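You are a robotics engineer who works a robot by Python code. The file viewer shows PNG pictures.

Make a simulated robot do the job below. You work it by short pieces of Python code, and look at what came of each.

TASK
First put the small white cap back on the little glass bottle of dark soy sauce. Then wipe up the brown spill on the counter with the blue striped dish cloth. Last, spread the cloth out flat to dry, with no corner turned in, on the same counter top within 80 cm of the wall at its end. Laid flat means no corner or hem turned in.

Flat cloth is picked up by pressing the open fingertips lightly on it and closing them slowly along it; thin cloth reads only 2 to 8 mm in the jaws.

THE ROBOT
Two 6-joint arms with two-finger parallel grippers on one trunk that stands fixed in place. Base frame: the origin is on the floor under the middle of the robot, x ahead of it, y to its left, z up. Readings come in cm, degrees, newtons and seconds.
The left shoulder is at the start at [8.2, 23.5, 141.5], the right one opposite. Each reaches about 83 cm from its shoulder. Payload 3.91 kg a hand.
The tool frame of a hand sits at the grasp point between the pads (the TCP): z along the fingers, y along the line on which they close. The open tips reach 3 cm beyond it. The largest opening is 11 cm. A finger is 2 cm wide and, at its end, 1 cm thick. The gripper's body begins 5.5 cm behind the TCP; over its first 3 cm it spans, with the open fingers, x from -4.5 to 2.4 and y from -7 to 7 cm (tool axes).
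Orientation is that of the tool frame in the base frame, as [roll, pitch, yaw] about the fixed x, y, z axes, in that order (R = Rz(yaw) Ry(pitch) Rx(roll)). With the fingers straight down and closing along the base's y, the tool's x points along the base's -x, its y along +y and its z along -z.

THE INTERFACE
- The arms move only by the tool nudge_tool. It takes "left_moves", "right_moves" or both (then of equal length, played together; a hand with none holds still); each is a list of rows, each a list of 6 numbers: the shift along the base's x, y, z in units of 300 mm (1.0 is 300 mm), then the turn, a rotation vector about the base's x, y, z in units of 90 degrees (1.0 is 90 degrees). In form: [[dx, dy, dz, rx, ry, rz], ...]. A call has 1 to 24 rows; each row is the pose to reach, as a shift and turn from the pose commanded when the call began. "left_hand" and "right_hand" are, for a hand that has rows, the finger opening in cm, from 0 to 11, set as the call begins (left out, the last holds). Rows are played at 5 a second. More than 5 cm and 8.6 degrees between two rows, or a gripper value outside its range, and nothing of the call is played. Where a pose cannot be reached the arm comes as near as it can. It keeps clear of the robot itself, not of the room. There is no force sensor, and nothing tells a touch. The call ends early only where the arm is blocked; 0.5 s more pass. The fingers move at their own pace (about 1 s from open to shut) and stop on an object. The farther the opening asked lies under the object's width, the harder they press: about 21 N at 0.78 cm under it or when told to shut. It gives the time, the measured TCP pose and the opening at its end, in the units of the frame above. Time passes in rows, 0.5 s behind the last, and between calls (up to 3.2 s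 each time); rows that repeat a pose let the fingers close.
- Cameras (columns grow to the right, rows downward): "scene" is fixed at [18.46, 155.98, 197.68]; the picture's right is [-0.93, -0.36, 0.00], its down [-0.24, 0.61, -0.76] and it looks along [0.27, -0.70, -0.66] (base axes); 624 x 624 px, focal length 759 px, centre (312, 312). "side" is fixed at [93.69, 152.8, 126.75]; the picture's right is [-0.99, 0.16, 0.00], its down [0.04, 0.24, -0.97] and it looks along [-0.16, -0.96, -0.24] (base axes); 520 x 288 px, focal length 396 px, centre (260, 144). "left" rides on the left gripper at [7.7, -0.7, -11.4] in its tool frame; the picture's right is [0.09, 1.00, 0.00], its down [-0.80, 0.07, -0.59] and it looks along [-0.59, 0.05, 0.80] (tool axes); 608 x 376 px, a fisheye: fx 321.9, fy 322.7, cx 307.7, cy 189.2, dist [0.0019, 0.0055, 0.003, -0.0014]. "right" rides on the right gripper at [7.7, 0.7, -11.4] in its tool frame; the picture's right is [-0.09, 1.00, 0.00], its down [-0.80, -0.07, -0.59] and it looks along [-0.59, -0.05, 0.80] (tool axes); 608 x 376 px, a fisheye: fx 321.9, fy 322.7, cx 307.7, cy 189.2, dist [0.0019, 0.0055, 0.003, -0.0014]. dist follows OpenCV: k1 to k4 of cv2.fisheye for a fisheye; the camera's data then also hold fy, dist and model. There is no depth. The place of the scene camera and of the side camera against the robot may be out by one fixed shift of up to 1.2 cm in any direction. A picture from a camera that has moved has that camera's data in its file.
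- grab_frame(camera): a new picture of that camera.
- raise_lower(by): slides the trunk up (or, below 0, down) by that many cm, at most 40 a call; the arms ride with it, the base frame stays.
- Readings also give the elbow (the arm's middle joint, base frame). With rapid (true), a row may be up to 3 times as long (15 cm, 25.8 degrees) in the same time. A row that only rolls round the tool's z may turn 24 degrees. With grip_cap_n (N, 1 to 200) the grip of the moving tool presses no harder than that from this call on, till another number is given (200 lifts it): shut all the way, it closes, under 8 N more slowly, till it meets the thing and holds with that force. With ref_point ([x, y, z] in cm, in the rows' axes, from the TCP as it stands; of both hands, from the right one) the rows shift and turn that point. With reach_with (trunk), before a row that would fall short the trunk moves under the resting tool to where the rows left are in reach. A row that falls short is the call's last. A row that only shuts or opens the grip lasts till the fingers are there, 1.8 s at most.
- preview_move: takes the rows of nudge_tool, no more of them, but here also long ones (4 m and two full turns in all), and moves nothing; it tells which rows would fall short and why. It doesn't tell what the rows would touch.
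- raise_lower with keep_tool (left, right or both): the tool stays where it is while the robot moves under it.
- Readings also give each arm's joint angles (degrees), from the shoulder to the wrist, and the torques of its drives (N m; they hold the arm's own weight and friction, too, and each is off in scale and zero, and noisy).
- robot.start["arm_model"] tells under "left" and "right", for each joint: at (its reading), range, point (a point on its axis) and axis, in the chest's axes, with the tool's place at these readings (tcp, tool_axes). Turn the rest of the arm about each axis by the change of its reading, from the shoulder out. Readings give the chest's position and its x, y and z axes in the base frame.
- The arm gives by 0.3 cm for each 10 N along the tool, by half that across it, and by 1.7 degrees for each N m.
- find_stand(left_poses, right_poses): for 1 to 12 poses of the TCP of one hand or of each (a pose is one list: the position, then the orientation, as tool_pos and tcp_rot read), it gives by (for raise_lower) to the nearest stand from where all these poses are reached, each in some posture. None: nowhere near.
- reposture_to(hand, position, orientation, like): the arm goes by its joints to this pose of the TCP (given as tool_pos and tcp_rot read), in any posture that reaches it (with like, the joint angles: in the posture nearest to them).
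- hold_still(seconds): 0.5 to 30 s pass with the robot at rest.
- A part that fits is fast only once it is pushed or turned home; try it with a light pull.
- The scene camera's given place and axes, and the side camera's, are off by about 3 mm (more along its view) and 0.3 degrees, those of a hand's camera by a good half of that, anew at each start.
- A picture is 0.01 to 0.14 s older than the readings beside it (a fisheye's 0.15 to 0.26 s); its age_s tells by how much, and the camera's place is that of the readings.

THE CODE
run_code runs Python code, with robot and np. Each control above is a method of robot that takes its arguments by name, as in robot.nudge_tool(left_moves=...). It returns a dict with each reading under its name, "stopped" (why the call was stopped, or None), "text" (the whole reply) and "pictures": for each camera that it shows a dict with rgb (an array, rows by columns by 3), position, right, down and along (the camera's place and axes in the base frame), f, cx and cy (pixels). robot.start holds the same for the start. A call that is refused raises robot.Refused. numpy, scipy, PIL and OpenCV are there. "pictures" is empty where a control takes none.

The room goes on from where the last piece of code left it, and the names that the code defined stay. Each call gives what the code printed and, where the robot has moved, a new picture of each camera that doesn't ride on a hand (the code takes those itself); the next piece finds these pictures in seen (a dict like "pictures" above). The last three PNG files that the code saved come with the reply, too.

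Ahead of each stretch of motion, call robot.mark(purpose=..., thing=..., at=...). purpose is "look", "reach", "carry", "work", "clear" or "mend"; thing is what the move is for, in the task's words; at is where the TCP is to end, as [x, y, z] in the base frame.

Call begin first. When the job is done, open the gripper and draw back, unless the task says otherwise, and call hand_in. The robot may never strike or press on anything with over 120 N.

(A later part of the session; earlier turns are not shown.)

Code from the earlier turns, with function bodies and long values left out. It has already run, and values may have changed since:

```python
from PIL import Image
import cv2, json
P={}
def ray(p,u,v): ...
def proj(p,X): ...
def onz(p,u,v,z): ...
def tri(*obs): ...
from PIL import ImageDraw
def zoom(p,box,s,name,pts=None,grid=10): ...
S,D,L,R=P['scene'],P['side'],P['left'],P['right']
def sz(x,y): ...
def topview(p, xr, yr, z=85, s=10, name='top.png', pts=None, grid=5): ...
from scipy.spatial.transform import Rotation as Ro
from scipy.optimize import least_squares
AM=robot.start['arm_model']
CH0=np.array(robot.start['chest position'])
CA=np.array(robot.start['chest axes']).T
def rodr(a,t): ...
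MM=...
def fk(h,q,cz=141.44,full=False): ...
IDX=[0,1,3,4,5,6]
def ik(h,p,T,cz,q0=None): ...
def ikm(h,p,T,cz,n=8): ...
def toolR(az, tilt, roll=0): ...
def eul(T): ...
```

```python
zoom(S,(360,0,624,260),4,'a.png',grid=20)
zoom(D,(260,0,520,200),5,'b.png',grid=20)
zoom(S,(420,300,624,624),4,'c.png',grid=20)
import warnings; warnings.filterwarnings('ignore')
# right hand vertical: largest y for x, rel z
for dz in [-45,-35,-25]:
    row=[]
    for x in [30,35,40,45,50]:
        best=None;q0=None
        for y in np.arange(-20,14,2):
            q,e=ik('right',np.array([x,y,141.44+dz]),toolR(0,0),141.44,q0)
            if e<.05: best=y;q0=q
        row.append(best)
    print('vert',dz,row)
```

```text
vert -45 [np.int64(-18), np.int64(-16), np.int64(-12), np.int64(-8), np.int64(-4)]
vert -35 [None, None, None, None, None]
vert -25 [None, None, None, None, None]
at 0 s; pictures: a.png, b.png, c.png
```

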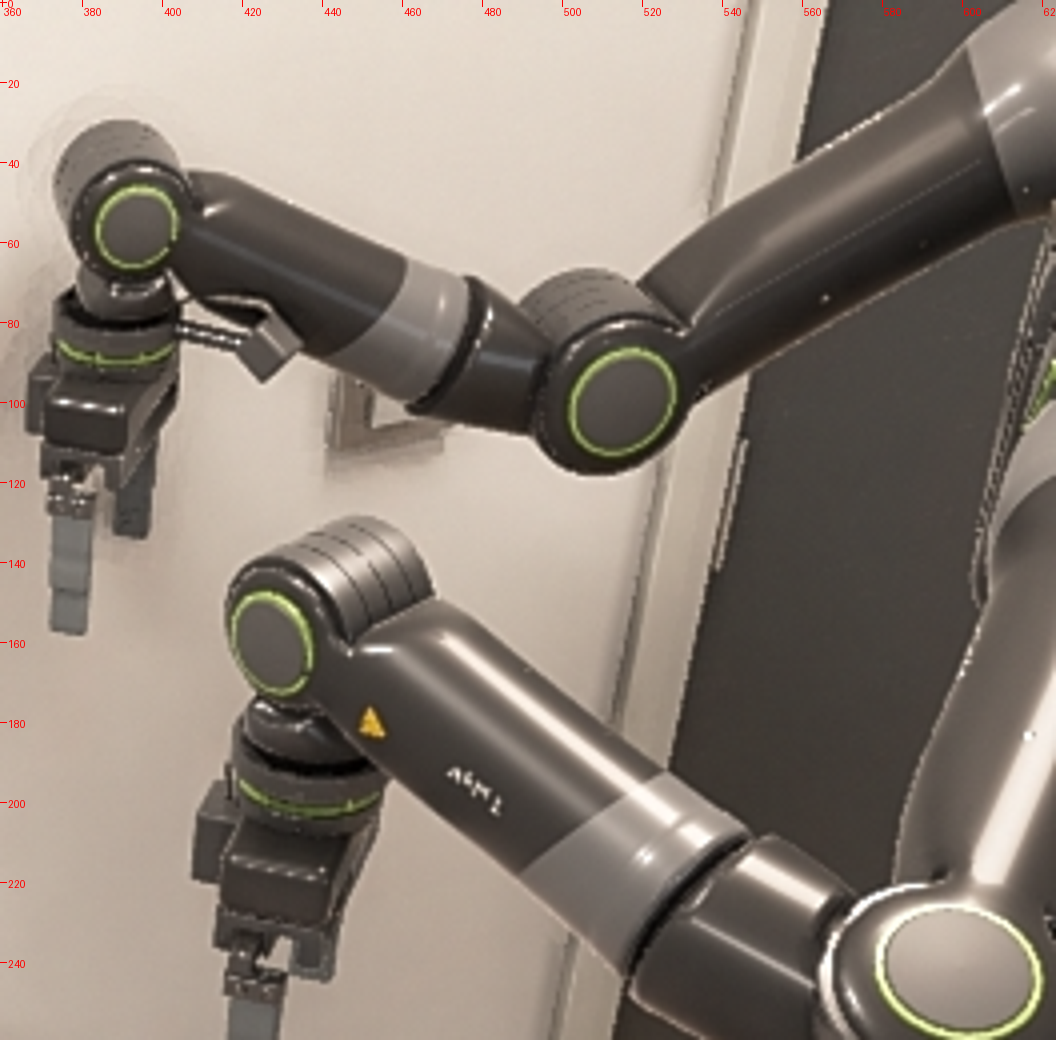

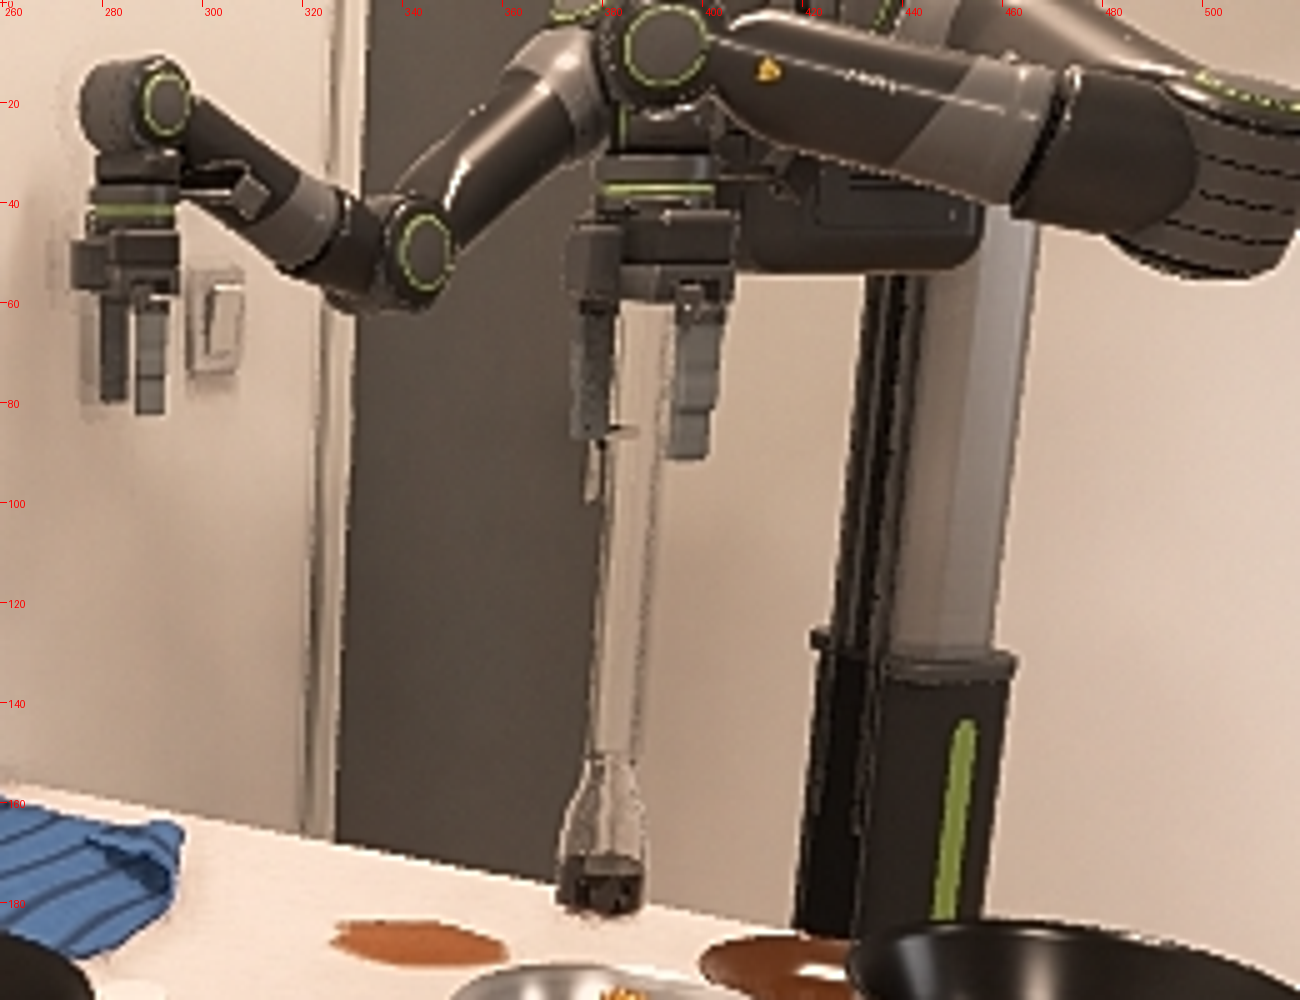

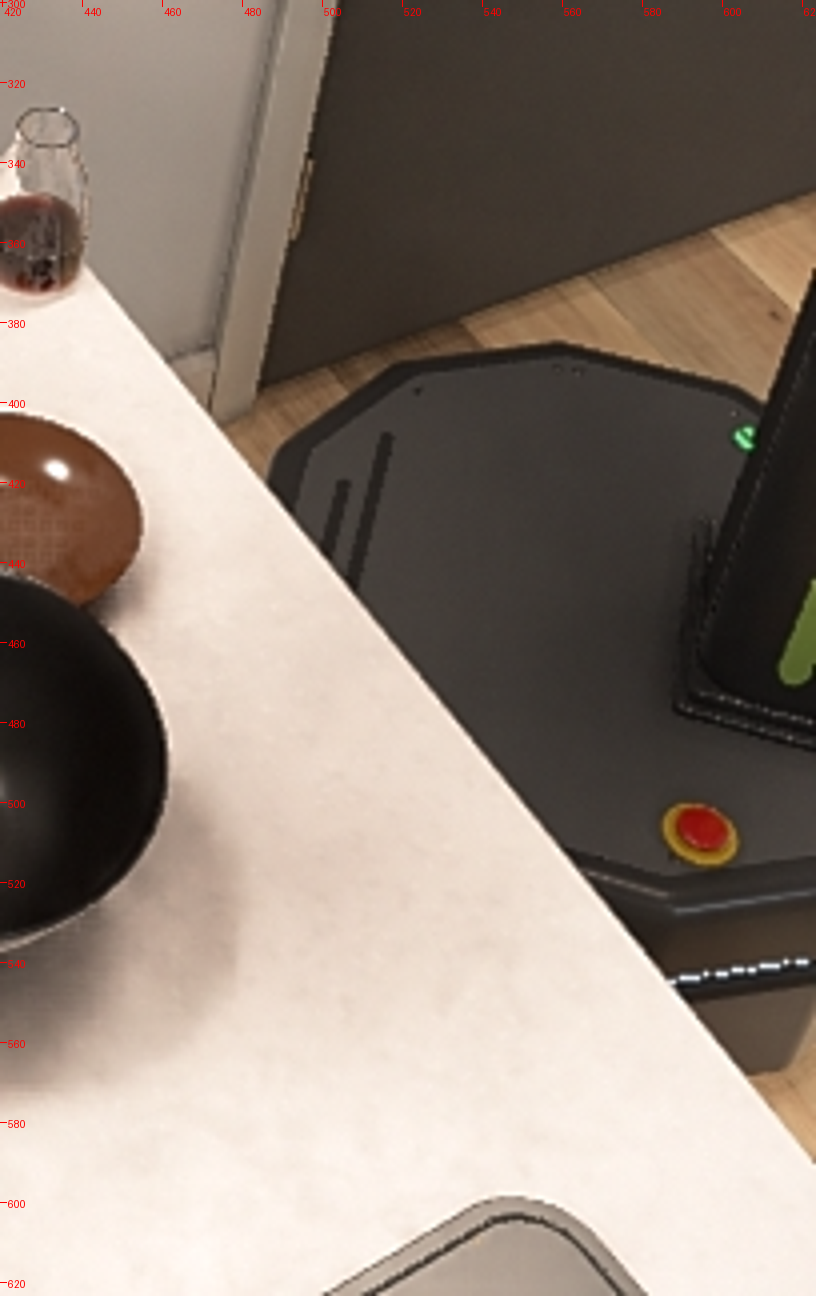

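```python
print('switch LL',tri((S,441.5,112),(D,297,74.5)))
print('switch LR',tri((S,470,110),(D,307.5,74)))
print('door floor',onz(S,484,396,0),onz(S,623,347,0),'frame',onz(S,483,403,0))
print('baseboard',onz(S,0,573,0),onz(S,107,538,0))
print('counter', onz(S,57,316,85),onz(S,340,241,85),onz(S,623,590,85),onz(S,143,623,85))
def wall(p): 
    p=np.asarray(p); return (62.9-(p[...,0]-p[...,1]))/2**.5
def depth(p):
    p=np.asarray(p); return (p[...,0]+p[...,1]-75.7)/2**.5
def handpts(p,T,op=11):
    w=op/2+1.5
    loc=[[x,y,z] for x in(-4.5,2.4) for y in(-7,7) for z in(-5.5,-8.5)]+[[x,y,3] for x in(-1,1) for y in(-w,w)]+[[9.5,y,-12] for y in(-2,2)]
    return p+np.array(loc)@T.T
print('now',wall(handpts(np.array([59.8,5.2,116.4]),toolR(0,0))).min())
cz=141.44
for az in [45,60,75,90]:
  for dz in [-35,-25,-15]:
    row=[]
    for x in [35,40,45,50]:
        best=None;q0=[30,-20,0,90,-60,-60,0]
        for y in np.arange(-6,30,2):
            q,e=ik('right',np.array([x,y,141.44+dz]),toolR(az,90),141.44,q0)
            if e<.05: best=(int(y),q.round().astype(int).tolist(),wall(fk('right',q,full=True)[2][[3,5]]).round().tolist());q0=q
        row.append(best)
    print(az,dz,row)
```

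```text
switch LL (array([ 50.77, -11.99, 114.95]), [0.06, 0.06])
switch LR (array([ 44.85, -16.24, 114.71]), [0.2, 0.2])
door floor [ 28.3  -36.17   0.  ] [-15.45 -80.05   0.  ] frame [ 27.95 -32.76   0.  ]
baseboard [142.73  81.53   0.  ] [120.62  60.78   0.  ]
counter [118.56  57.12  85.  ] [68.95  6.83 85.  ] [-5.07 79.96 85.  ] [ 63.32 112.44  85.  ]
now -2.262741699796949
45 -35 [(-4, [-31, -21, 0, 114, 78, -61, -98], [42.0, 17.0]), (-2, [-23, -22, 0, 109, 73, -58, -95], [39.0, 15.0]), (0, [-14, -22, 0, 102, 70, -53, -93], [35.0, 13.0]), (2, [-5, -21, 0, 94, 70, -48, -91], [31.0, 11.0])]
45 -25 [None, (-6, [-20, -19, 0, 129, 63, -63, -70], [37.0, 12.0]), (-4, [-11, -20, 0, 122, 58, -60, -68], [33.0, 10.0]), (-2, [-2, -19, 0, 113, 55, -56, -66], [30.0, 8.0])]
45 -15 [None, (-6, [-10, -23, 0, 144, 48, -75, -49], [34.0, 12.0]), (-4, [-1, -23, 0, 135, 44, -72, -48], [31.0, 10.0]), (-2, [7, -22, 0, 126, 41, -67, -46], [28.0, 8.0])]
60 -35 [(0, [-24, -21, 0, 110, 73, -73, -95], [39.0, 15.0]), (2, [-16, -21, 0, 104, 71, -69, -92], [36.0, 13.0]), (4, [-7, -21, 0, 96, 70, -64, -91], [32.0, 11.0]), (8, [3, -22, 0, 85, 69, -57, -92], [29.0, 10.0])]
60 -25 [(-4, [-22, -17, 0, 130, 70, -77, -72], [36.0, 12.0]), (-2, [-13, -18, 0, 123, 66, -74, -70], [33.0, 10.0]), (2, [-4, -23, 0, 114, 60, -72, -71], [32.0, 9.0]), (4, [5, -21, 0, 105, 59, -66, -70], [28.0, 7.0])]
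60 -15 [None, (-2, [-3, -21, 0, 137, 56, -83, -48], [30.0, 10.0]), (0, [5, -20, 0, 128, 53, -79, -49], [27.0, 8.0]), (2, [13, -19, 0, 118, 52, -73, -49], [24.0, 6.0])]
75 -35 [(4, [-16, -22, 0, 104, 70, -84, -93], [36.0, 13.0]), (6, [-7, -21, 0, 97, 69, -79, -91], [32.0, 11.0]), (10, [2, -22, 0, 86, 68, -73, -92], [29.0, 10.0]), (14, [13, -22, 0, 72, 70, -65, -94], [25.0, 10.0])]
75 -25 [(0, [-13, -19, 0, 124, 71, -89, -71], [34.0, 10.0]), (2, [-5, -19, 0, 116, 68, -85, -70], [31.0, 8.0]), (6, [4, -22, 0, 106, 64, -81, -71], [28.0, 7.0]), (10, [13, -22, 0, 94, 63, -74, -73], [26.0, 7.0])]
75 -15 [(0, [-3, -22, 0, 138, 65, -96, -49], [31.0, 10.0]), (2, [5, -21, 0, 129, 62, -91, -50], [28.0, 8.0]), (4, [12, -20, 0, 119, 62, -85, -51], [25.0, 6.0]), (8, [20, -21, 0, 107, 59, -79, -54], [23.0, 5.0])]
90 -35 [(6, [-7, -20, 0, 97, 70, -94, -91], [32.0, 11.0]), (10, [2, -22, 0, 86, 68, -88, -91], [29.0, 10.0]), (14, [13, -22, 0, 73, 70, -81, -93], [25.0, 9.0]), (20, [28, -22, 0, 52, 75, -70, -100], [21.0, 10.0])]
90 -25 [(4, [-5, -22, 0, 116, 70, -101, -71], [32.0, 9.0]), (6, [4, -20, 0, 106, 70, -95, -71], [28.0, 7.0]), (10, [13, -21, 0, 94, 68, -88, -74], [25.0, 6.0]), (16, [24, -23, 0, 78, 68, -79, -78], [23.0, 7.0])]
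90 -15 [(2, [5, -19, 0, 129, 74, -101, -48], [27.0, 8.0]), (6, [12, -23, 0, 118, 68, -98, -52], [26.0, 7.0]), (8, [20, -20, 0, 108, 69, -92, -54], [22.0, 5.0]), (14, [29, -23, 0, 92, 65, -84, -60], [21.0, 6.0])]
at 0 s; pictures: none, as the robot has not moved
```

```python
def marg(h,q):
    rg=MM[h]['rg']; return min(min(q[i]-rg[i,0],rg[i,1]-q[i]) for i in [0,1,3,4,5])
res=[]
for dz in [-55,-50,-45,-40,-35]:
  for x in [35,40,45,50]:
    for y in [4,8,12,16,20]:
        ql,e=ik('left',np.array([x,y,cz+dz+8]),toolR(0,0),cz,[20,0,0,70,0,-90,0])
        if e>.05 or marg('left',ql)<1: continue
        for az in [45,60,75,90]:
          for tilt in [90,75]:
            qr,e=ik('right',np.array([x,y,cz+dz]),toolR(az,tilt),cz,[0,-20,0,90,70,-70,-90])
            if e>.05: continue
            p,T,J=fk('right',qr,full=True)
            res.append((dz,x,y,az,tilt,round(marg('left',ql)),round(marg('right',qr)),round(wall(J[5])),round(wall(handpts(p,T,8)).min()),ql.round().astype(int).tolist(),qr.round().astype(int).tolist()))
for r in res: print(r)
```

```text
(-55, 35, 16, 60, 90, 5, 0, 26, 22, [-6, -18, 0, 111, -19, -104, -8], [0, -23, 0, 36, 105, -56, -155])
(-55, 35, 16, 75, 90, 5, 3, 22, 21, [-6, -18, 0, 111, -19, -104, -8], [8, -20, 0, 30, 95, -63, -146])
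(-55, 35, 16, 90, 75, 5, 2, 18, 20, [-6, -18, 0, 111, -19, -104, -8], [7, -21, 0, 45, 62, -66, -121])
(-55, 40, 12, 45, 90, 2, 1, 25, 18, [2, -21, 0, 101, -21, -103, -3], [1, -22, 0, 36, 122, -50, -164])
(-55, 40, 12, 60, 90, 2, 5, 20, 16, [2, -21, 0, 101, -21, -103, -3], [6, -18, 0, 34, 108, -56, -150])
(-55, 40, 12, 60, 75, 2, 1, 20, 16, [2, -21, 0, 101, -21, -103, -3], [-3, -22, 0, 56, 76, -45, -123])
(-55, 40, 12, 75, 90, 2, 8, 15, 14, [2, -21, 0, 101, -21, -103, -3], [16, -15, 0, 23, 101, -65, -146])
(-55, 40, 12, 75, 75, 2, 5, 16, 14, [2, -21, 0, 101, -21, -103, -3], [5, -18, 0, 50, 71, -57, -119])
(-55, 40, 12, 90, 75, 2, 8, 12, 13, [2, -21, 0, 101, -21, -103, -3], [15, -15, 0, 39, 70, -67, -121])
(-55, 40, 16, 60, 90, 9, 2, 23, 19, [3, -14, 0, 103, -14, -106, -3], [13, -21, 0, 21, 115, -55, -160])
(-55, 40, 16, 75, 75, 9, 2, 18, 17, [3, -14, 0, 103, -14, -106, -3], [8, -21, 0, 44, 72, -52, -123])
(-55, 40, 16, 90, 75, 9, 5, 15, 16, [3, -14, 0, 103, -14, -106, -3], [20, -18, 0, 30, 72, -62, -125])
(-55, 45, 8, 45, 90, 2, 6, 18, 11, [12, -21, 0, 89, -21, -101, 3], [8, -17, 0, 34, 125, -50, -159])
(-55, 45, 8, 45, 75, 2, 2, 18, 11, [12, -21, 0, 89, -21, -101, 3], [-1, -21, 0, 56, 90, -34, -128])
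(-55, 45, 8, 60, 90, 2, 10, 13, 9, [12, -21, 0, 89, -21, -101, 3], [15, -13, 0, 27, 113, -58, -149])
(-55, 45, 8, 60, 75, 2, 7, 14, 9, [12, -21, 0, 89, -21, -101, 3], [5, -16, 0, 52, 81, -46, -119])
(-55, 45, 8, 75, 75, 2, 11, 9, 8, [12, -21, 0, 89, -21, -101, 3], [13, -12, 0, 44, 78, -58, -119])
(-55, 45, 8, 90, 75, 2, 13, 5, 7, [12, -21, 0, 89, -21, -101, 3], [26, -10, 0, 25, 79, -68, -126])
(-55, 45, 12, 45, 90, 7, 3, 21, 14, [11, -16, 0, 92, -16, -103, 2], [14, -20, 0, 21, 134, -52, -170])
(-55, 45, 12, 60, 75, 7, 4, 16, 12, [11, -16, 0, 92, -16, -103, 2], [8, -19, 0, 46, 82, -42, -124])
(-55, 45, 12, 75, 75, 7, 7, 12, 11, [11, -16, 0, 92, -16, -103, 2], [16, -16, 0, 37, 79, -54, -123])
(-55, 45, 16, 60, 75, 10, 1, 19, 15, [11, -10, 0, 94, -9, -105, 2], [12, -22, 0, 38, 88, -38, -131])
(-55, 45, 16, 75, 75, 10, 4, 15, 13, [11, -10, 0, 94, -9, -105, 2], [22, -19, 0, 27, 84, -49, -129])
(-55, 50, 4, 45, 90, 2, 11, 12, 5, [23, -21, 0, 74, -18, -97, 11], [17, -12, 0, 25, 131, -53, -158])
(-55, 50, 4, 45, 75, 2, 8, 12, 5, [23, -21, 0, 74, -18, -97, 11], [7, -15, 0, 51, 94, -34, -124])
(-55, 50, 4, 60, 75, 2, 13, 7, 3, [23, -21, 0, 74, -18, -97, 11], [13, -10, 0, 44, 88, -47, -120])
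(-55, 50, 4, 75, 75, 2, 16, 3, 1, [23, -21, 0, 74, -18, -97, 11], [24, -7, 0, 30, 87, -60, -124])
(-55, 50, 8, 45, 75, 7, 5, 15, 8, [21, -16, 0, 78, -15, -99, 9], [9, -18, 0, 45, 98, -31, -131])
(-55, 50, 8, 60, 75, 7, 9, 10, 6, [21, -16, 0, 78, -15, -99, 9], [16, -14, 0, 39, 90, -44, -124])
(-55, 50, 8, 75, 75, 7, 13, 6, 4, [21, -16, 0, 78, -15, -99, 9], [28, -10, 0, 22, 90, -56, -129])
(-55, 50, 12, 45, 75, 11, 2, 18, 11, [20, -12, 0, 81, -10, -101, 7], [13, -21, 0, 37, 108, -29, -142])
(-55, 50, 12, 60, 75, 11, 6, 13, 9, [20, -12, 0, 81, -10, -101, 7], [20, -17, 0, 31, 95, -40, -131])
(-55, 50, 16, 60, 75, 13, 4, 16, 11, [19, -6, 0, 83, -5, -102, 6], [31, -19, 0, 11, 113, -39, -150])
(-50, 35, 16, 90, 90, 2, 2, 18, 20, [-4, -20, 0, 119, -22, -113, -12], [6, -21, 0, 47, 76, -75, -125])
(-50, 45, 12, 60, 90, 3, 4, 16, 12, [14, -17, 0, 99, -18, -112, 1], [6, -19, 0, 48, 97, -52, -133])
(-50, 45, 12, 75, 90, 3, 8, 12, 11, [14, -17, 0, 99, -18, -112, 1], [15, -15, 0, 39, 92, -63, -129])
(-50, 45, 12, 75, 75, 3, 4, 12, 11, [14, -17, 0, 99, -18, -112, 1], [9, -19, 0, 58, 65, -59, -107])
(-50, 45, 12, 90, 90, 3, 11, 8, 10, [14, -17, 0, 99, -18, -112, 1], [32, -12, 0, 14, 94, -74, -136])
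(-50, 45, 12, 90, 75, 3, 8, 8, 10, [14, -17, 0, 99, -18, -112, 1], [19, -15, 0, 46, 67, -70, -111])
(-50, 50, 8, 45, 90, 5, 5, 15, 8, [23, -18, 0, 86, -16, -108, 7], [8, -18, 0, 47, 113, -43, -143])
(-50, 50, 8, 45, 75, 5, 2, 15, 8, [23, -18, 0, 86, -16, -108, 7], [3, -21, 0, 63, 73, -33, -108])
(-50, 50, 8, 60, 90, 5, 10, 10, 6, [23, -18, 0, 86, -16, -108, 7], [15, -13, 0, 41, 104, -53, -133])
(-50, 50, 8, 60, 75, 5, 7, 10, 6, [23, -18, 0, 86, -16, -108, 7], [9, -16, 0, 59, 72, -47, -105])
(-50, 50, 8, 75, 90, 5, 13, 5, 4, [23, -18, 0, 86, -16, -108, 7], [26, -10, 0, 26, 101, -66, -133])
(-50, 50, 8, 75, 75, 5, 11, 6, 4, [23, -18, 0, 86, -16, -108, 7], [18, -12, 0, 50, 74, -59, -108])
(-50, 50, 8, 90, 75, 5, 14, 2, 3, [23, -18, 0, 86, -16, -108, 7], [29, -9, 0, 33, 76, -70, -116])
(-50, 50, 12, 45, 90, 5, 2, 18, 11, [22, -12, 0, 89, -11, -110, 6], [11, -21, 0, 40, 119, -41, -151])
(-50, 50, 12, 60, 90, 5, 6, 13, 9, [22, -12, 0, 89, -11, -110, 6], [18, -17, 0, 34, 107, -51, -139])
(-50, 50, 12, 60, 75, 5, 3, 13, 9, [22, -12, 0, 89, -11, -110, 6], [11, -20, 0, 54, 72, -43, -108])
(-50, 50, 12, 75, 75, 5, 7, 8, 7, [22, -12, 0, 89, -11, -110, 6], [20, -16, 0, 44, 73, -55, -110])
(-50, 50, 12, 90, 75, 5, 11, 5, 6, [22, -12, 0, 89, -11, -110, 6], [34, -12, 0, 23, 78, -65, -120])
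(-50, 50, 16, 60, 90, 3, 4, 16, 11, [21, -6, 0, 91, -5, -112, 5], [25, -19, 0, 21, 116, -50, -150])
(-50, 50, 16, 60, 75, 3, 0, 16, 11, [21, -6, 0, 91, -5, -112, 5], [15, -23, 0, 47, 74, -38, -113])
(-50, 50, 16, 75, 75, 3, 4, 11, 10, [21, -6, 0, 91, -5, -112, 5], [24, -19, 0, 36, 75, -51, -114])
(-50, 50, 20, 75, 75, 3, 2, 14, 13, [21, 0, 0, 92, 1, -112, 5], [31, -21, 0, 23, 84, -45, -123])
at 0 s; pictures: none, as the robot has not moved
```

```python
from scipy.spatial.transform import Slerp
from scipy.interpolate import PchipInterpolator
def RR(e): return Ro.from_euler('xyz',e,degrees=True).as_matrix()
last=robot.start
CMD={h:[np.array(last[h+'_tool_pos'],float),RR(last[h+'_tcp_rot'])] for h in ['left','right']}
def ang(A,B): return np.degrees(Ro.from_matrix(A@B.T).magnitude())
def path(h,keys,n=None,v=3.5,w=7,ease=0.6,start=None):
    s0=CMD[h] if start is None else start
    ps=[s0[0]];Ts=[s0[1]]
    for k in keys:
        ps.append(np.array(k[0],float)); Ts.append(Ts[-1] if len(k)<2 or k[1] is None else k[1])
    d=[max(np.linalg.norm(ps[i+1]-ps[i])/v,ang(Ts[i+1],Ts[i])/w,1e-3) for i in range(len(ps)-1)]
    s=np.r_[0,np.cumsum(d)]
    if n is None: n=max(2,int(np.ceil(s[-1]*(1+0.3*ease))))
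    t=np.arange(1,n+1)/n
    acc=min(0.3,2.5/n)*ease/0.6 if ease>0 else 1e-6
    tt=np.linspace(0,1,2001); vel=np.minimum(1,np.minimum(tt,1-tt)/acc+0.05); u=np.cumsum(vel); u=(u-u[0])/(u[-1]-u[0])
    u=np.clip(np.interp(t,tt,u)*s[-1],0,s[-1])
    Pp=PchipInterpolator(s,np.array(ps))(u) if len(ps)>2 else ps[0]+np.outer(u/s[-1],ps[1]-ps[0])
    Rr=Slerp(s,Ro.from_matrix(np.array(Ts)))(u).as_matrix()
    return [(Pp[i],Rr[i]) for i in range(n)]
def rows(h,pl):
    p0,T0=CMD[h]; out=[]; prev=np.zeros(3)
    for p,T in pl:
        rv=Ro.from_matrix(T@T0.T).as_rotvec()
        a=np.linalg.norm(rv)
        if a>1e-6:
            alt=rv*(1-2*np.pi/a)
            if np.linalg.norm(alt-prev)<np.linalg.norm(rv-prev): rv=alt
        prev=rv
        out.append([*((p-p0)/30),*(np.degrees(rv)/90)])
    return [[float(x) for x in r] for r in out]
def show(r):
    print('t',r.get('clock'),'stopped:',r['stopped'])
    for h in ['left','right']:
        print(h,r[h+'_tool_pos'],r[h+'_tcp_rot'],'op',r[h+'_opening'],'err',(np.array(r[h+'_tool_pos'])-CMD[h][0]).round(2),round(ang(RR(r[h+'_tcp_rot']),CMD[h][1]),1),'q',r[h+'_joint angles'],'tq',r[h+'_joint torques'])
    print('chest',r['chest position'])
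def go(left=None,right=None,lh=None,rh=None,quiet=False,**kw):
    global last
    a=dict(kw)
    if left is not None and right is not None:
        n=max(len(left),len(right)); left=left+[left[-1]]*(n-len(left)); right=right+[right[-1]]*(n-len(right))
    if left is not None: a['left_moves']=rows('left',left)
    if right is not None: a['right_moves']=rows('right',right)
    if lh is not None: a['left_hand']=lh
    if rh is not None: a['right_hand']=rh
    r=robot.nudge_tool(**a); last=r
    if left is not None: CMD['left']=[left[-1][0].copy(),left[-1][1].copy()]
    if right is not None: CMD['right']=[right[-1][0].copy(),right[-1][1].copy()]
    if r['stopped']: print('STOP',r['text'])
    if not quiet: show(r)
    return r
def stay(h,n=1): return [(CMD[h][0].copy(),CMD[h][1].copy())]*n
def check(h,pl,cz=None,op=8,q0=None,verbose=True,every=1):
    cz=last['chest position'][2] if cz is None else cz
    q=np.array(last[h+'_joint angles'] if q0 is None else q0); pp,TT=None,None
    for i,(p,T) in enumerate(pl):
        q,e=ik(h,p,T,cz,q); _,_,J=fk(h,q,cz,True); H=handpts(p,T,op)
        st=(0,0) if pp is None else (np.linalg.norm(p-pp),ang(T,TT)); pp,TT=p,T
        if verbose and (i%every==0 or i==len(pl)-1): print(i,p.round(1),q.round(),'e%.2f'%e,'m%.0f'%marg(h,q),'wall hand %.1f wrist %.1f'%(wall(H).min(),wall(J[5])),'depth %.1f zmin %.1f'%(depth(H).max(),H[:,2].min()),'elb',J[3].round(),'step %.1f %.1f'%st)
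    return q
MEET=np.array([42.,14,87.9]); TRH=toolR(70,90)
plR=path('right',[([55.5,6.5,111],toolR(12,14)),([47,10,97],toolR(45,55)),(MEET,TRH)],n=18)
check('right',plR)
plL=path('left',[([37.3,42.3,104],toolR(0,0))],n=18)
q=check('left',plL,every=6)
check('left',[(np.array(p),toolR(0,0)) for p in [[37.3,42.3,96.7],[37.3,42.3,98.7],[40,35,98.7],[44,28,98],[44,20,97.2],[42,14,97]]],q0=q)
print(robot.preview_move(left_moves=rows('left',plL),right_moves=rows('right',plR))['text'])
```

```text
0 [ 59.3   5.3 115.9] [  58.  -21.    0.   60.   -6. -114.   26.] e0.00 m1 wall hand -1.8 wrist 6.5 depth 0.2 zmin 112.9 elb [ 35.  -7. 124.] step 0.0 0.0
1 [ 58.2   5.7 114.5] [  53.  -23.    0.   65.  -11. -112.   21.] e0.42 m0 wall hand -0.6 wrist 7.7 depth -0.8 zmin 111.4 elb [ 33.  -7. 122.] step 1.8 4.7
2 [ 56.6   6.2 112.4] [  49.  -23.    0.   69.  -10. -109.   14.] e2.66 m0 wall hand 1.1 wrist 7.2 depth -2.3 zmin 109.3 elb [ 32.  -7. 120.] step 2.7 7.0
3 [ 55.1   6.6 110.4] [  43.  -23.    0.   73.   -8. -105.    7.] e4.54 m0 wall hand 2.7 wrist 6.7 depth -3.8 zmin 107.2 elb [ 30.  -8. 118.] step 2.6 7.1
4 [ 53.7   7.1 108.3] [ 37. -23.   0.  78.  -5. -99.  -1.] e5.81 m0 wall hand 4.1 wrist 6.3 depth -5.4 zmin 105.0 elb [ 27.  -8. 116.] step 2.5 7.2
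5 [ 52.4   7.6 106.3] [ 30. -23.   0.  82.  -1. -93. -10.] e6.71 m0 wall hand 5.4 wrist 6.2 depth -6.9 zmin 102.9 elb [ 25.  -9. 114.] step 2.4 7.2
6 [ 51.2   8.  104.3] [ 23. -23.   0.  85.   4. -85. -19.] e7.21 m0 wall hand 6.7 wrist 6.5 depth -7.6 zmin 101.0 elb [ 22.  -9. 112.] step 2.4 7.2
7 [ 50.1   8.5 102.4] [ 17. -23.   0.  86.  10. -76. -30.] e7.31 m0 wall hand 7.9 wrist 7.2 depth -8.3 zmin 99.1 elb [ 18.  -9. 111.] step 2.3 7.2
8 [ 49.    9.  100.5] [ 11. -23.   0.  86.  17. -68. -42.] e7.05 m0 wall hand 9.1 wrist 8.3 depth -8.9 zmin 97.4 elb [ 16. -10. 110.] step 2.2 7.2
9 [47.9  9.5 98.6] [  7. -23.   0.  83.  25. -61. -55.] e6.47 m0 wall hand 10.2 wrist 9.7 depth -9.6 zmin 95.8 elb [ 13. -10. 110.] step 2.2 7.2
10 [46.9 10.  96.9] [  3. -23.   0.  80.  35. -54. -69.] e5.61 m0 wall hand 11.3 wrist 11.3 depth -10.2 zmin 94.4 elb [ 12. -10. 109.] step 2.1 7.2
11 [46.  10.6 95.2] [  1. -23.   0.  76.  45. -51. -81.] e4.25 m0 wall hand 11.8 wrist 12.9 depth -10.0 zmin 92.6 elb [ 11. -10. 109.] step 2.0 7.2
12 [45.1 11.3 93.6] [  0. -23.   0.  71.  55. -49. -92.] e2.77 m0 wall hand 12.3 wrist 14.5 depth -9.8 zmin 89.4 elb [ 10. -10. 109.] step 2.0 7.2
13 [44.2 11.9 92. ] [  -0.  -23.    0.   66.   64.  -48. -104.] e1.19 m0 wall hand 12.9 wrist 16.1 depth -9.5 zmin 86.4 elb [ 10. -10. 109.] step 1.9 7.2
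14 [43.4 12.6 90.5] [   1.  -22.    0.   59.   74.  -49. -115.] e0.00 m1 wall hand 13.5 wrist 17.1 depth -9.3 zmin 83.4 elb [ 11. -10. 109.] step 1.8 7.2
15 [42.6 13.3 89.1] [   7.  -19.    0.   46.   88.  -53. -129.] e0.00 m4 wall hand 14.1 wrist 16.8 depth -9.1 zmin 80.7 elb [ 14. -12. 109.] step 1.7 7.0
16 [42.2 13.8 88.2] [  12.  -18.    0.   34.   98.  -58. -140.] e0.00 m5 wall hand 14.6 wrist 16.7 depth -8.9 zmin 79.0 elb [ 17. -13. 109.] step 1.1 4.7
17 [42.  14.  87.9] [  15.  -17.    0.   27.  102.  -60. -145.] e0.00 m6 wall hand 14.7 wrist 16.6 depth -8.9 zmin 78.4 elb [ 18. -13. 110.] step 0.4 1.8
0 [ 39.1  45.5 117. ] [   8.   68.    0.  114.   73. -106.   25.] e0.00 m9 wall hand 40.8 wrist 48.9 depth 14.4 zmin 114.0 elb [ 13.  56. 129.] step 0.0 0.0
6 [ 38.5  44.3 112.3] [   4.   60.    0.  115.   64. -106.   23.] e0.00 m9 wall hand 40.5 wrist 48.6 depth 13.1 zmin 109.3 elb [ 12.  54. 124.] step 0.9 0.0
12 [ 37.8  43.1 107.2] [   1.   52.    0.  114.   54. -105.   19.] e0.00 m10 wall hand 40.1 wrist 48.2 depth 11.8 zmin 104.2 elb [ 11.  51. 120.] step 0.9 0.0
17 [ 37.3  42.3 104. ] [  -1.   46.    0.  112.   48. -104.   16.] e0.00 m11 wall hand 39.9 wrist 48.0 depth 10.9 zmin 101.0 elb [ 10.  49. 117.] step 0.2 0.0
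0 [37.3 42.3 96.7] [ -3.  37.   0. 103.  38. -97.   7.] e0.00 m18 wall hand 39.9 wrist 48.0 depth 10.9 zmin 93.7 elb [  8.  45. 114.] step 0.0 0.0
1 [37.3 42.3 98.7] [  -2.   39.    0.  105.   40. -100.    9.] e0.00 m15 wall hand 39.9 wrist 48.0 depth 10.9 zmin 95.7 elb [  9.  46. 114.] step 2.0 0.0
2 [40.  35.  98.7] [   3.   25.    0.  107.   27. -109.    9.] e0.00 m6 wall hand 32.8 wrist 40.9 depth 7.6 zmin 95.7 elb [ 12.  38. 110.] step 7.8 0.0
3 [44 28 98] [  10.   11.    0.  102.   12. -112.    5.] e0.00 m3 wall hand 25.0 wrist 33.2 depth 5.5 zmin 95.0 elb [ 16.  30. 108.] step 8.1 0.0
4 [44.  20.  97.2] [  10.   -4.    0.  101.   -4. -112.    2.] e0.00 m3 wall hand 19.4 wrist 27.5 depth -0.1 zmin 94.2 elb [ 16.  21. 107.] step 8.0 0.0
5 [42 14 97] [   7.  -16.    0.  103.  -17. -109.   -2.] e0.00 m6 wall hand 16.5 wrist 24.7 depth -5.8 zmin 94.0 elb [ 14.  14. 108.] step 6.3 0.0
right hand would fall short: row 2, 3, 4, 5, 6, 7, 8, 9, 10, 11, 12, 13, 14, 15, 16, 17, 18 (row 2: the arm would meet the robot's body; short by 2.0 cm and 5.0 degrees; the last pose is in reach with the trunk moved by -75.0 cm; with reach_with the robot looks for a place from which the rows are in reach)
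at 0 s; pictures: scene, side
```

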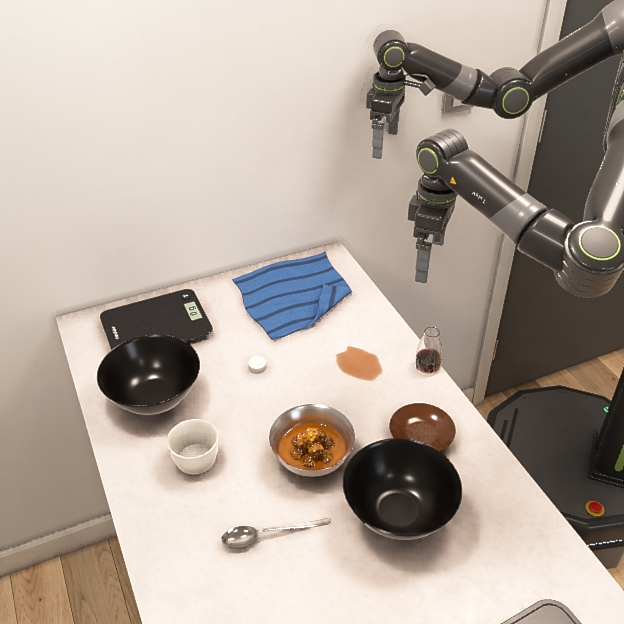

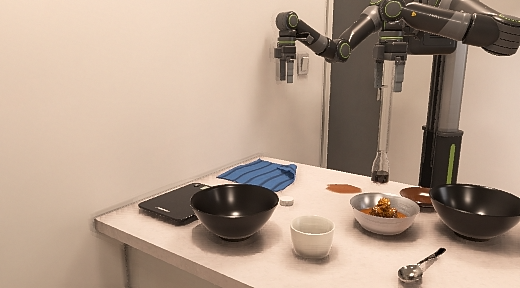

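```python
import time
def fs(h,p,T):
    r=robot.find_stand(**{h+'_poses':[[*map(float,p),*map(float,eul(T))]]}); return r.get('by')
t0=time.time()
for x,y,z,az,tilt in [(42,14,87.9,70,90),(42,12,87.9,70,90),(42,10,87.9,70,90),(42,8,87.9,70,90),(45,12,90,75,90),(45,10,90,75,90),(48,12,92,75,90),(45,12,88,80,80),(48,12,88,75,75),(50,12,90,75,75),(50,8,90,60,75)]:
    q,e=ik('right',np.array([x,y,z]),toolR(az,tilt),cz,[0,-20,0,90,70,-70,-90])
    print((x,y,z,az,tilt),q.round(),round(e,2),fs('right',[x,y,z],toolR(az,tilt)))
for x,y,z in [(42,14,97),(42,10,97),(45,12,99),(45,16,97),(45,20,97),(50,12,99),(50,8,99),(50,16,97),(42,20,95),(42,25,95)]:
    q,e=ik('left',np.array([x,y,z]),toolR(0,0),cz,[20,0,0,70,0,-90,0])
    print((x,y,z),q.round(),round(e,2),fs('left',[x,y,z],toolR(0,0)))
print(time.time()-t0)
```

```text
(42, 14, 87.9, 70, 90) [  15.  -17.    0.   27.  102.  -60. -145.] 0.0 -80.0
(42, 12, 87.9, 70, 90) [  13.  -16.    0.   32.  100.  -61. -141.] 0.0 -80.0
(42, 10, 87.9, 70, 90) [  11.  -14.    0.   36.   99.  -63. -138.] 0.0 -70.0
(42, 8, 87.9, 70, 90) [   9.  -13.    0.   40.   98.  -64. -136.] 0.0 -70.0
(45, 12, 90, 75, 90) [  19.  -15.    0.   31.   97.  -64. -135.] 0.0 -70.0
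(45, 10, 90, 75, 90) [  17.  -13.    0.   35.   96.  -65. -132.] 0.0 -70.0
(48, 12, 92, 75, 90) [  22.  -14.    0.   31.   97.  -63. -131.] 0.0 -60.0
(45, 12, 88, 80, 80) [  20.  -14.    0.   33.   84.  -61. -126.] 0.0 -70.0
(48, 12, 88, 75, 75) [  21.  -15.    0.   35.   80.  -53. -120.] 0.0 -60.0
(50, 12, 90, 75, 75) [  22.  -15.    0.   38.   78.  -54. -115.] 0.0 -60.0
(50, 8, 90, 60, 75) [  11.  -16.    0.   54.   76.  -46. -110.] 0.0 -60.0
(42, 14, 97) [   7.  -16.    0.  103.  -17. -109.   -2.] 0.0 None
(42, 10, 97) [   7.  -23.    0.  100.  -24. -106.   -2.] 0.02 None
(45, 12, 99) [  13.  -17.    0.   99.  -17. -111.    1.] 0.0 None
(45, 16, 97) [  12.  -10.    0.   98.  -10. -110.    2.] 0.0 0.0
(45, 20, 97) [  12.   -3.    0.   99.   -3. -111.    2.] 0.0 0.0
(50, 12, 99) [  22.  -12.    0.   88.  -11. -109.    6.] 0.0 None
(50, 8, 99) [  23.  -17.    0.   85.  -16. -107.    7.] 0.0 None
(50, 16, 97) [  20.   -6.    0.   87.   -5. -107.    5.] 0.0 0.0
(42, 20, 95) [   6.   -5.    0.  102.   -5. -108.    1.] 0.0 0.0
(42, 25, 95) [   6.    4.    0.  102.    5. -108.    2.] 0.0 0.0
4.821694374084473
at 0 s; pictures: scene, side
```

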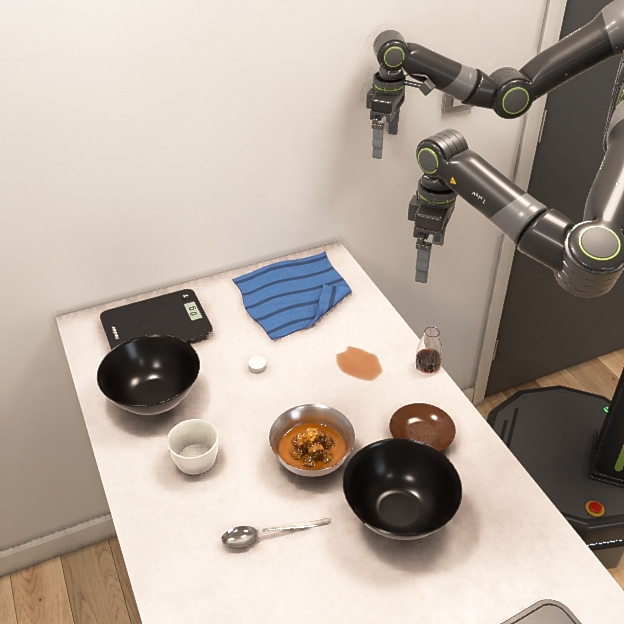

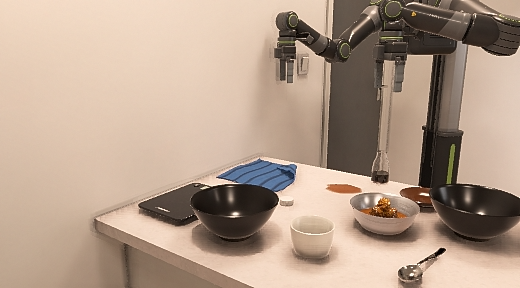

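```python
OFF={h:(np.array(robot.start[h+'_tool_pos'])-fk(h,robot.start[h+'_joint angles'])[0]) for h in ['left','right']}
def prev(h,pl): return robot.preview_move(**{h+'_moves':rows(h,pl)})['text']
def jpath(h,qs,n):
    qs=np.array(qs,float); s=np.r_[0,np.cumsum(np.abs(np.diff(qs,axis=0)).max(1))]
    Q=PchipInterpolator(s,qs)(np.linspace(0,s[-1],n+1)[1:])
    czz=last['chest position'][2]
    return [(fk(h,q,czz)[0]+OFF[h],fk(h,q,czz)[1]) for q in Q]
import re
q0=np.array(robot.start['right_joint angles'])
for q1 in [0,10,20,30,40,50,60,70,80,90]:
    a=[(fk('right',q)[0]+OFF['right'],fk('right',q)[1]) for q in [[50,-5,0,60,-4.7,-100,27],[q1,0,0,50,-4.7,-90,27]]+[[q1,-k,0,50,-4.7,-90,27] for k in range(2,24)]]
    t=prev('right',a); m=re.search(r'short: row (\d+)',t)
    print(q1, -(int(m.group(1))-1) if m else None, t[t.find('('):][:90])
```

```text
0 -13 (row 14: the arm would meet the robot's body; short by 0.8 cm and 1.0 degrees; no clear po
10 -13 (row 14: the arm would meet the robot's body; short by 1.4 cm and 1.0 degrees; no clear po
20 -12 (row 13: the arm would meet the robot's body; short by 0.8 cm and 1.0 degrees; no clear po
30 -15 (row 16: the arm would meet the robot's body; short by 0.5 cm and 0.0 degrees; no clear po
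40 -18 (row 19: the arm would meet the robot's body; short by 0.6 cm and 1.0 degrees; no clear po
50 -20 (row 21: the arm would meet the robot's body; short by 0.4 cm and 0.0 degrees; the last po
60 -22 (row 23: the arm would meet the robot's body; short by 1.2 cm and 1.0 degrees; the last po
70 -23 (row 24: the arm would meet the robot's body; short by 1.2 cm and 1.0 degrees; the last po
80 -23 (row 24: the arm would meet the robot's body; short by 0.6 cm and 0.0 degrees; the last po
90 -23 (row 24: the arm would meet the robot's body; short by 1.4 cm and 1.0 degrees; the last po
at 0 s; pictures: scene, side
```

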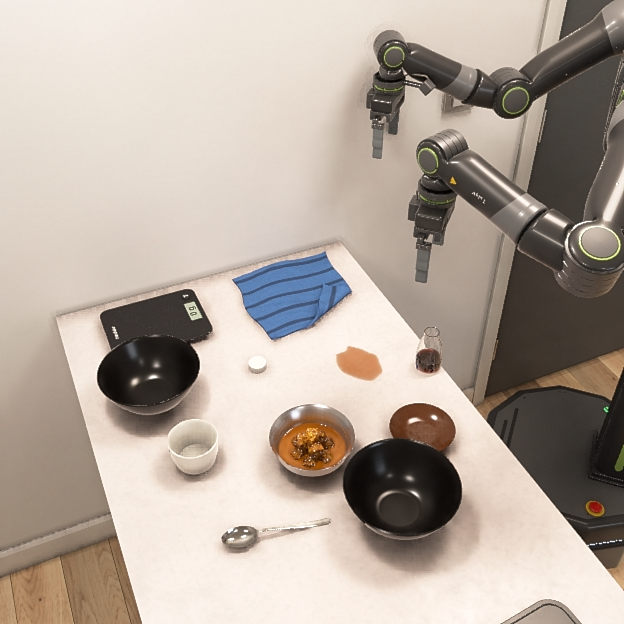

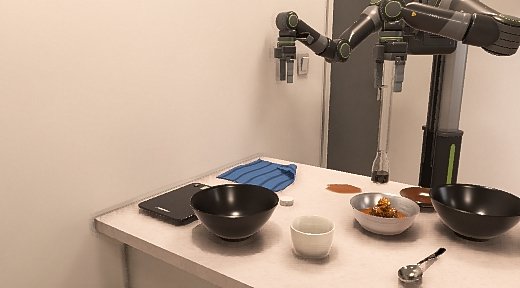

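```python
from scipy.optimize import minimize
def q2min(q1): return np.interp(q1,[0,10,20,30,40,50,60,70],[-12,-12,-11,-14,-17,-19,-21,-22])
def wristik(h,W):
    def f(x): 
        return fk(h,[x[0],x[1],0,x[2],0,0,0],cz,True)[2][5]-W
    r=least_squares(f,[25,-5,60],bounds=([-66,-40,2],[170,147,144])); return r.x,np.linalg.norm(r.fun)
def evalcfg(qr3,az,tilt,beta,gam,h=9.0,ext=0.5):
    Wr=fk('right',[qr3[0],qr3[1],0,qr3[2],0,0,0],cz,True)[2][5]+OFF['right']
    Rb=(Ro.from_euler('z',gam,degrees=True)*Ro.from_euler('y',-beta,degrees=True)*Ro.from_euler('z',-gam,degrees=True)).as_matrix()
    Tr=Rb@toolR(az,tilt); pr=Wr+19*Tr[:,2]; up=Rb[:,2]
    pl=pr+ext*Tr[:,2]+h*up; Wl=pl+19*up-OFF['left']
    ql,e=wristik('left',Wl)
    J=fk('left',[ql[0],ql[1],0,ql[2],0,0,0],cz,True)[2]; fa=(J[5]-J[4])/np.linalg.norm(J[5]-J[4])
    pitchl=np.degrees(np.arccos(fa@-up))
    J=fk('right',[qr3[0],qr3[1],0,qr3[2],0,0,0],cz,True)[2]; fa=(J[5]-J[4])/np.linalg.norm(J[5]-J[4])
    pitchr=np.degrees(np.arccos(fa@Tr[:,2]))
    m=dict(r2=qr3[1]-q2min(qr3[0]),l2=ql[1]-q2min(ql[0])-5*e,lp=(115-pitchl)/1.5,rp=115-pitchr,wallw=(wall(Wr)-6),wallh=wall(handpts(pr,Tr,7)).min()-3,r4=(qr3[2]-8)/2,l4=(ql[2]-8)/2)
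    return m,pr,pl,ql,Tr,Rb
for beta,tilt in [(0,90),(0,80),(10,90),(15,90),(25,90)]:
  for s in [[20,-8,30,80,0],[45,-14,30,80,0]]:
    f=lambda x:-min(evalcfg(x[:3],x[3],tilt,beta,x[4])[0].values())
    r=minimize(f,s,method='Nelder-Mead',options=dict(maxfev=400,initial_simplex=np.array([s]+[np.array(s)+np.eye(5)[i]*d for i,d in enumerate([8,3,15,15,40])],float)))
    m,pr,pl,ql,Tr,Rb=evalcfg(r.x[:3],r.x[3],tilt,beta,r.x[4])
    print(beta,tilt,r.x.round(),'marg %.1f'%-r.fun,pr.round(1),pl.round(1),ql.round(),{k:round(float(v),1) for k,v in m.items()})
```

```text
0 90 [ 35. -12.  11.  74. 130.] marg 1.5 [51.4 12.2 91.8] [ 51.5  12.7 100.8] [ 25. -11.  89.] {'r2': 2.9, 'l2': 1.5, 'lp': 1.6, 'rp': 51.3, 'wallw': 1.5, 'wallh': 3.5, 'r4': 1.5, 'l4': 40.4}
0 90 [ 32. -13.  12.  65.  75.] marg 2.1 [53.2 10.9 91. ] [ 53.4  11.4 100. ] [ 28. -11.  82.] {'r2': 2.2, 'l2': 2.1, 'lp': 3.9, 'rp': 56.5, 'wallw': 2.1, 'wallh': 2.1, 'r4': 2.2, 'l4': 37.2}
0 80 [ 36. -14.  12.  84.  80.] marg 1.9 [49.5 14.5 90.3] [49.6 15.  99.2] [20. -9. 92.] {'r2': 1.9, 'l2': 1.9, 'lp': 2.1, 'rp': 54.1, 'wallw': 1.9, 'wallh': 5.7, 'r4': 1.9, 'l4': 42.2}
0 80 [ 34. -13.  12.  72.  91.] marg 2.1 [52.  12.3 88.6] [52.1 12.8 97.5] [ 24. -10.  83.] {'r2': 2.1, 'l2': 2.1, 'lp': 5.8, 'rp': 61.4, 'wallw': 2.1, 'wallh': 3.2, 'r4': 2.1, 'l4': 37.5}
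10 90 [ 34. -13.  12.  96. -64.] marg 2.1 [44.  13.2 88.8] [43.3 15.1 97.6] [  6. -10. 106.] {'r2': 2.1, 'l2': 2.1, 'lp': 4.7, 'rp': 44.0, 'wallw': 2.1, 'wallh': 7.6, 'r4': 2.1, 'l4': 49.2}
10 90 [ 27. -11.  12.  61. 198.] marg 2.2 [49.9  7.5 84.9] [51.6  8.5 93.7] [ 29. -12.  67.] {'r2': 2.2, 'l2': 2.2, 'lp': 7.4, 'rp': 60.6, 'wallw': 3.3, 'wallh': 2.2, 'r4': 2.2, 'l4': 29.5}
15 90 [  26.  -10.   13.   74. -104.] marg 2.7 [45.8  7.9 82.4] [46.5 10.7 90.9] [14. -9. 83.] {'r2': 2.7, 'l2': 2.7, 'lp': 11.0, 'rp': 59.0, 'wallw': 2.7, 'wallh': 4.3, 'r4': 2.7, 'l4': 37.4}
15 90 [  29.  -11.   13.   98. -124.] marg 2.3 [39.8 10.5 85.3] [41.  12.9 93.9] [  8. -10.  96.] {'r2': 2.3, 'l2': 2.3, 'lp': 2.3, 'rp': 41.5, 'wallw': 2.6, 'wallh': 9.5, 'r4': 2.3, 'l4': 44.2}
25 90 [  32.  -12.   12.  126. -107.] marg 2.2 [33.4  7.9 85.9] [34.2 11.9 93.9] [ -4. -10. 107.] {'r2': 2.2, 'l2': 2.2, 'lp': 3.0, 'rp': 24.9, 'wallw': 2.2, 'wallh': 9.6, 'r4': 2.2, 'l4': 49.7}
25 90 [  31.  -12.   13.  122. -105.] marg 2.3 [33.6  7.7 84.4] [34.3 11.8 92.4] [ -5. -10. 105.] {'r2': 2.3, 'l2': 2.3, 'lp': 5.5, 'rp': 29.0, 'wallw': 2.3, 'wallh': 9.3, 'r4': 2.3, 'l4': 48.5}
at 0 s; pictures: none, as the robot has not moved
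```

```python
def evalB(qr3,az,tilt,beta,gam,h=9.0):
    Jr=fk('right',[qr3[0],qr3[1],0,qr3[2],0,0,0],cz,True)[2]; Wr=Jr[5]+OFF['right']
    Rb=(Ro.from_euler('z',gam,degrees=True)*Ro.from_euler('y',-beta,degrees=True)*Ro.from_euler('z',-gam,degrees=True)).as_matrix()
    up=Rb[:,2]; pr=Wr-19*up; pl=pr-h*up; Tl=Rb@toolR(az,tilt); Wl=pl-19*Tl[:,2]-OFF['left']
    ql,e=wristik('left',Wl)
    J=fk('left',[ql[0],ql[1],0,ql[2],0,0,0],cz,True)[2]; fa=(J[5]-J[4])/np.linalg.norm(J[5]-J[4])
    pitchl=np.degrees(np.arccos(fa@Tl[:,2]))
    fa=(Jr[5]-Jr[4])/np.linalg.norm(Jr[5]-Jr[4]); pitchr=np.degrees(np.arccos(fa@-up))
    m=dict(r2=qr3[1]-q2min(qr3[0]),l2=ql[1]-q2min(ql[0])-5*e,lp=(115-pitchl)/1.5,rp=(115-pitchr)/1.5,wallw=(wall(Wr)-6),wallh=wall(pr+11.4*up)-11,r4=(qr3[2]-8)/3,l4=(ql[2]-8)/3-5*e)
    return m,pr,pl,ql,Tl,Rb
for beta,tilt in [(0,90),(0,75),(10,75),(20,90),(20,75),(30,75)]:
  for s in [[0,-6,80,-80,90]]:
    f=lambda x:-min(evalB(x[:3],x[3],tilt,beta,x[4])[0].values())
    r=minimize(f,s,method='Nelder-Mead',options=dict(maxfev=400,initial_simplex=np.array([s]+[np.array(s)+np.eye(5)[i]*d for i,d in enumerate([8,3,15,15,40])],float)))
    m,pr,pl,ql,Tr,Rb=evalB(r.x[:3],r.x[3],tilt,beta,r.x[4])
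    print(beta,tilt,r.x.round(),'marg %.1f'%-r.fun,pr.round(1),pl.round(1),ql.round(),{k:round(float(v),1) for k,v in m.items()})
```

```text
0 90 [ -1. -17. 109. -83. 250.] marg -4.5 [ 38.1 -15.6  95.7] [ 38.1 -15.6  86.7] [ 25. -17.   7.] {'r2': -4.5, 'l2': -4.5, 'lp': 31.6, 'rp': 4.7, 'wallw': 0.5, 'wallh': -4.5, 'r4': 33.8, 'l4': -0.3}
0 75 [ -4. -16. 107. -97. 232.] marg -3.9 [ 36.8 -16.   92.9] [ 36.8 -16.   83.9] [ 29. -18.   7.] {'r2': -3.9, 'l2': -3.9, 'lp': 35.2, 'rp': 8.2, 'wallw': 1.2, 'wallh': -3.8, 'r4': 33.1, 'l4': -0.4}
10 75 [ -4. -14.  96. -93. 130.] marg -2.4 [ 35.1 -12.8  87.4] [ 34.1 -11.6  78.5] [ 25. -15.   7.] {'r2': -2.3, 'l2': -2.4, 'lp': 38.3, 'rp': 11.1, 'wallw': 1.3, 'wallh': -2.4, 'r4': 29.3, 'l4': -0.3}
20 90 [ -9. -12.  93. -82. 102.] marg -0.1 [ 32.2 -10.6  84. ] [31.6 -7.6 75.6] [ 13. -12.  15.] {'r2': -0.1, 'l2': -0.1, 'lp': 39.1, 'rp': 17.2, 'wallw': 2.8, 'wallh': -0.1, 'r4': 28.3, 'l4': 2.3}
20 75 [ -3. -12.  79. -79. 109.] marg -0.3 [34.4 -8.3 80.2] [33.5 -5.4 71.7] [ 16. -12.  13.] {'r2': -0.3, 'l2': -0.3, 'lp': 48.2, 'rp': 21.5, 'wallw': 2.4, 'wallh': -0.3, 'r4': 23.5, 'l4': 1.8}
30 75 [  3. -10.  59. -68. 113.] marg 1.6 [32.9 -4.8 75. ] [31.1 -0.6 67.2] [ 11. -10.  13.] {'r2': 1.6, 'l2': 1.6, 'lp': 56.5, 'rp': 27.7, 'wallw': 3.1, 'wallh': 1.6, 'r4': 16.9, 'l4': 1.8}
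at 0 s; pictures: none, as the robot has not moved
```

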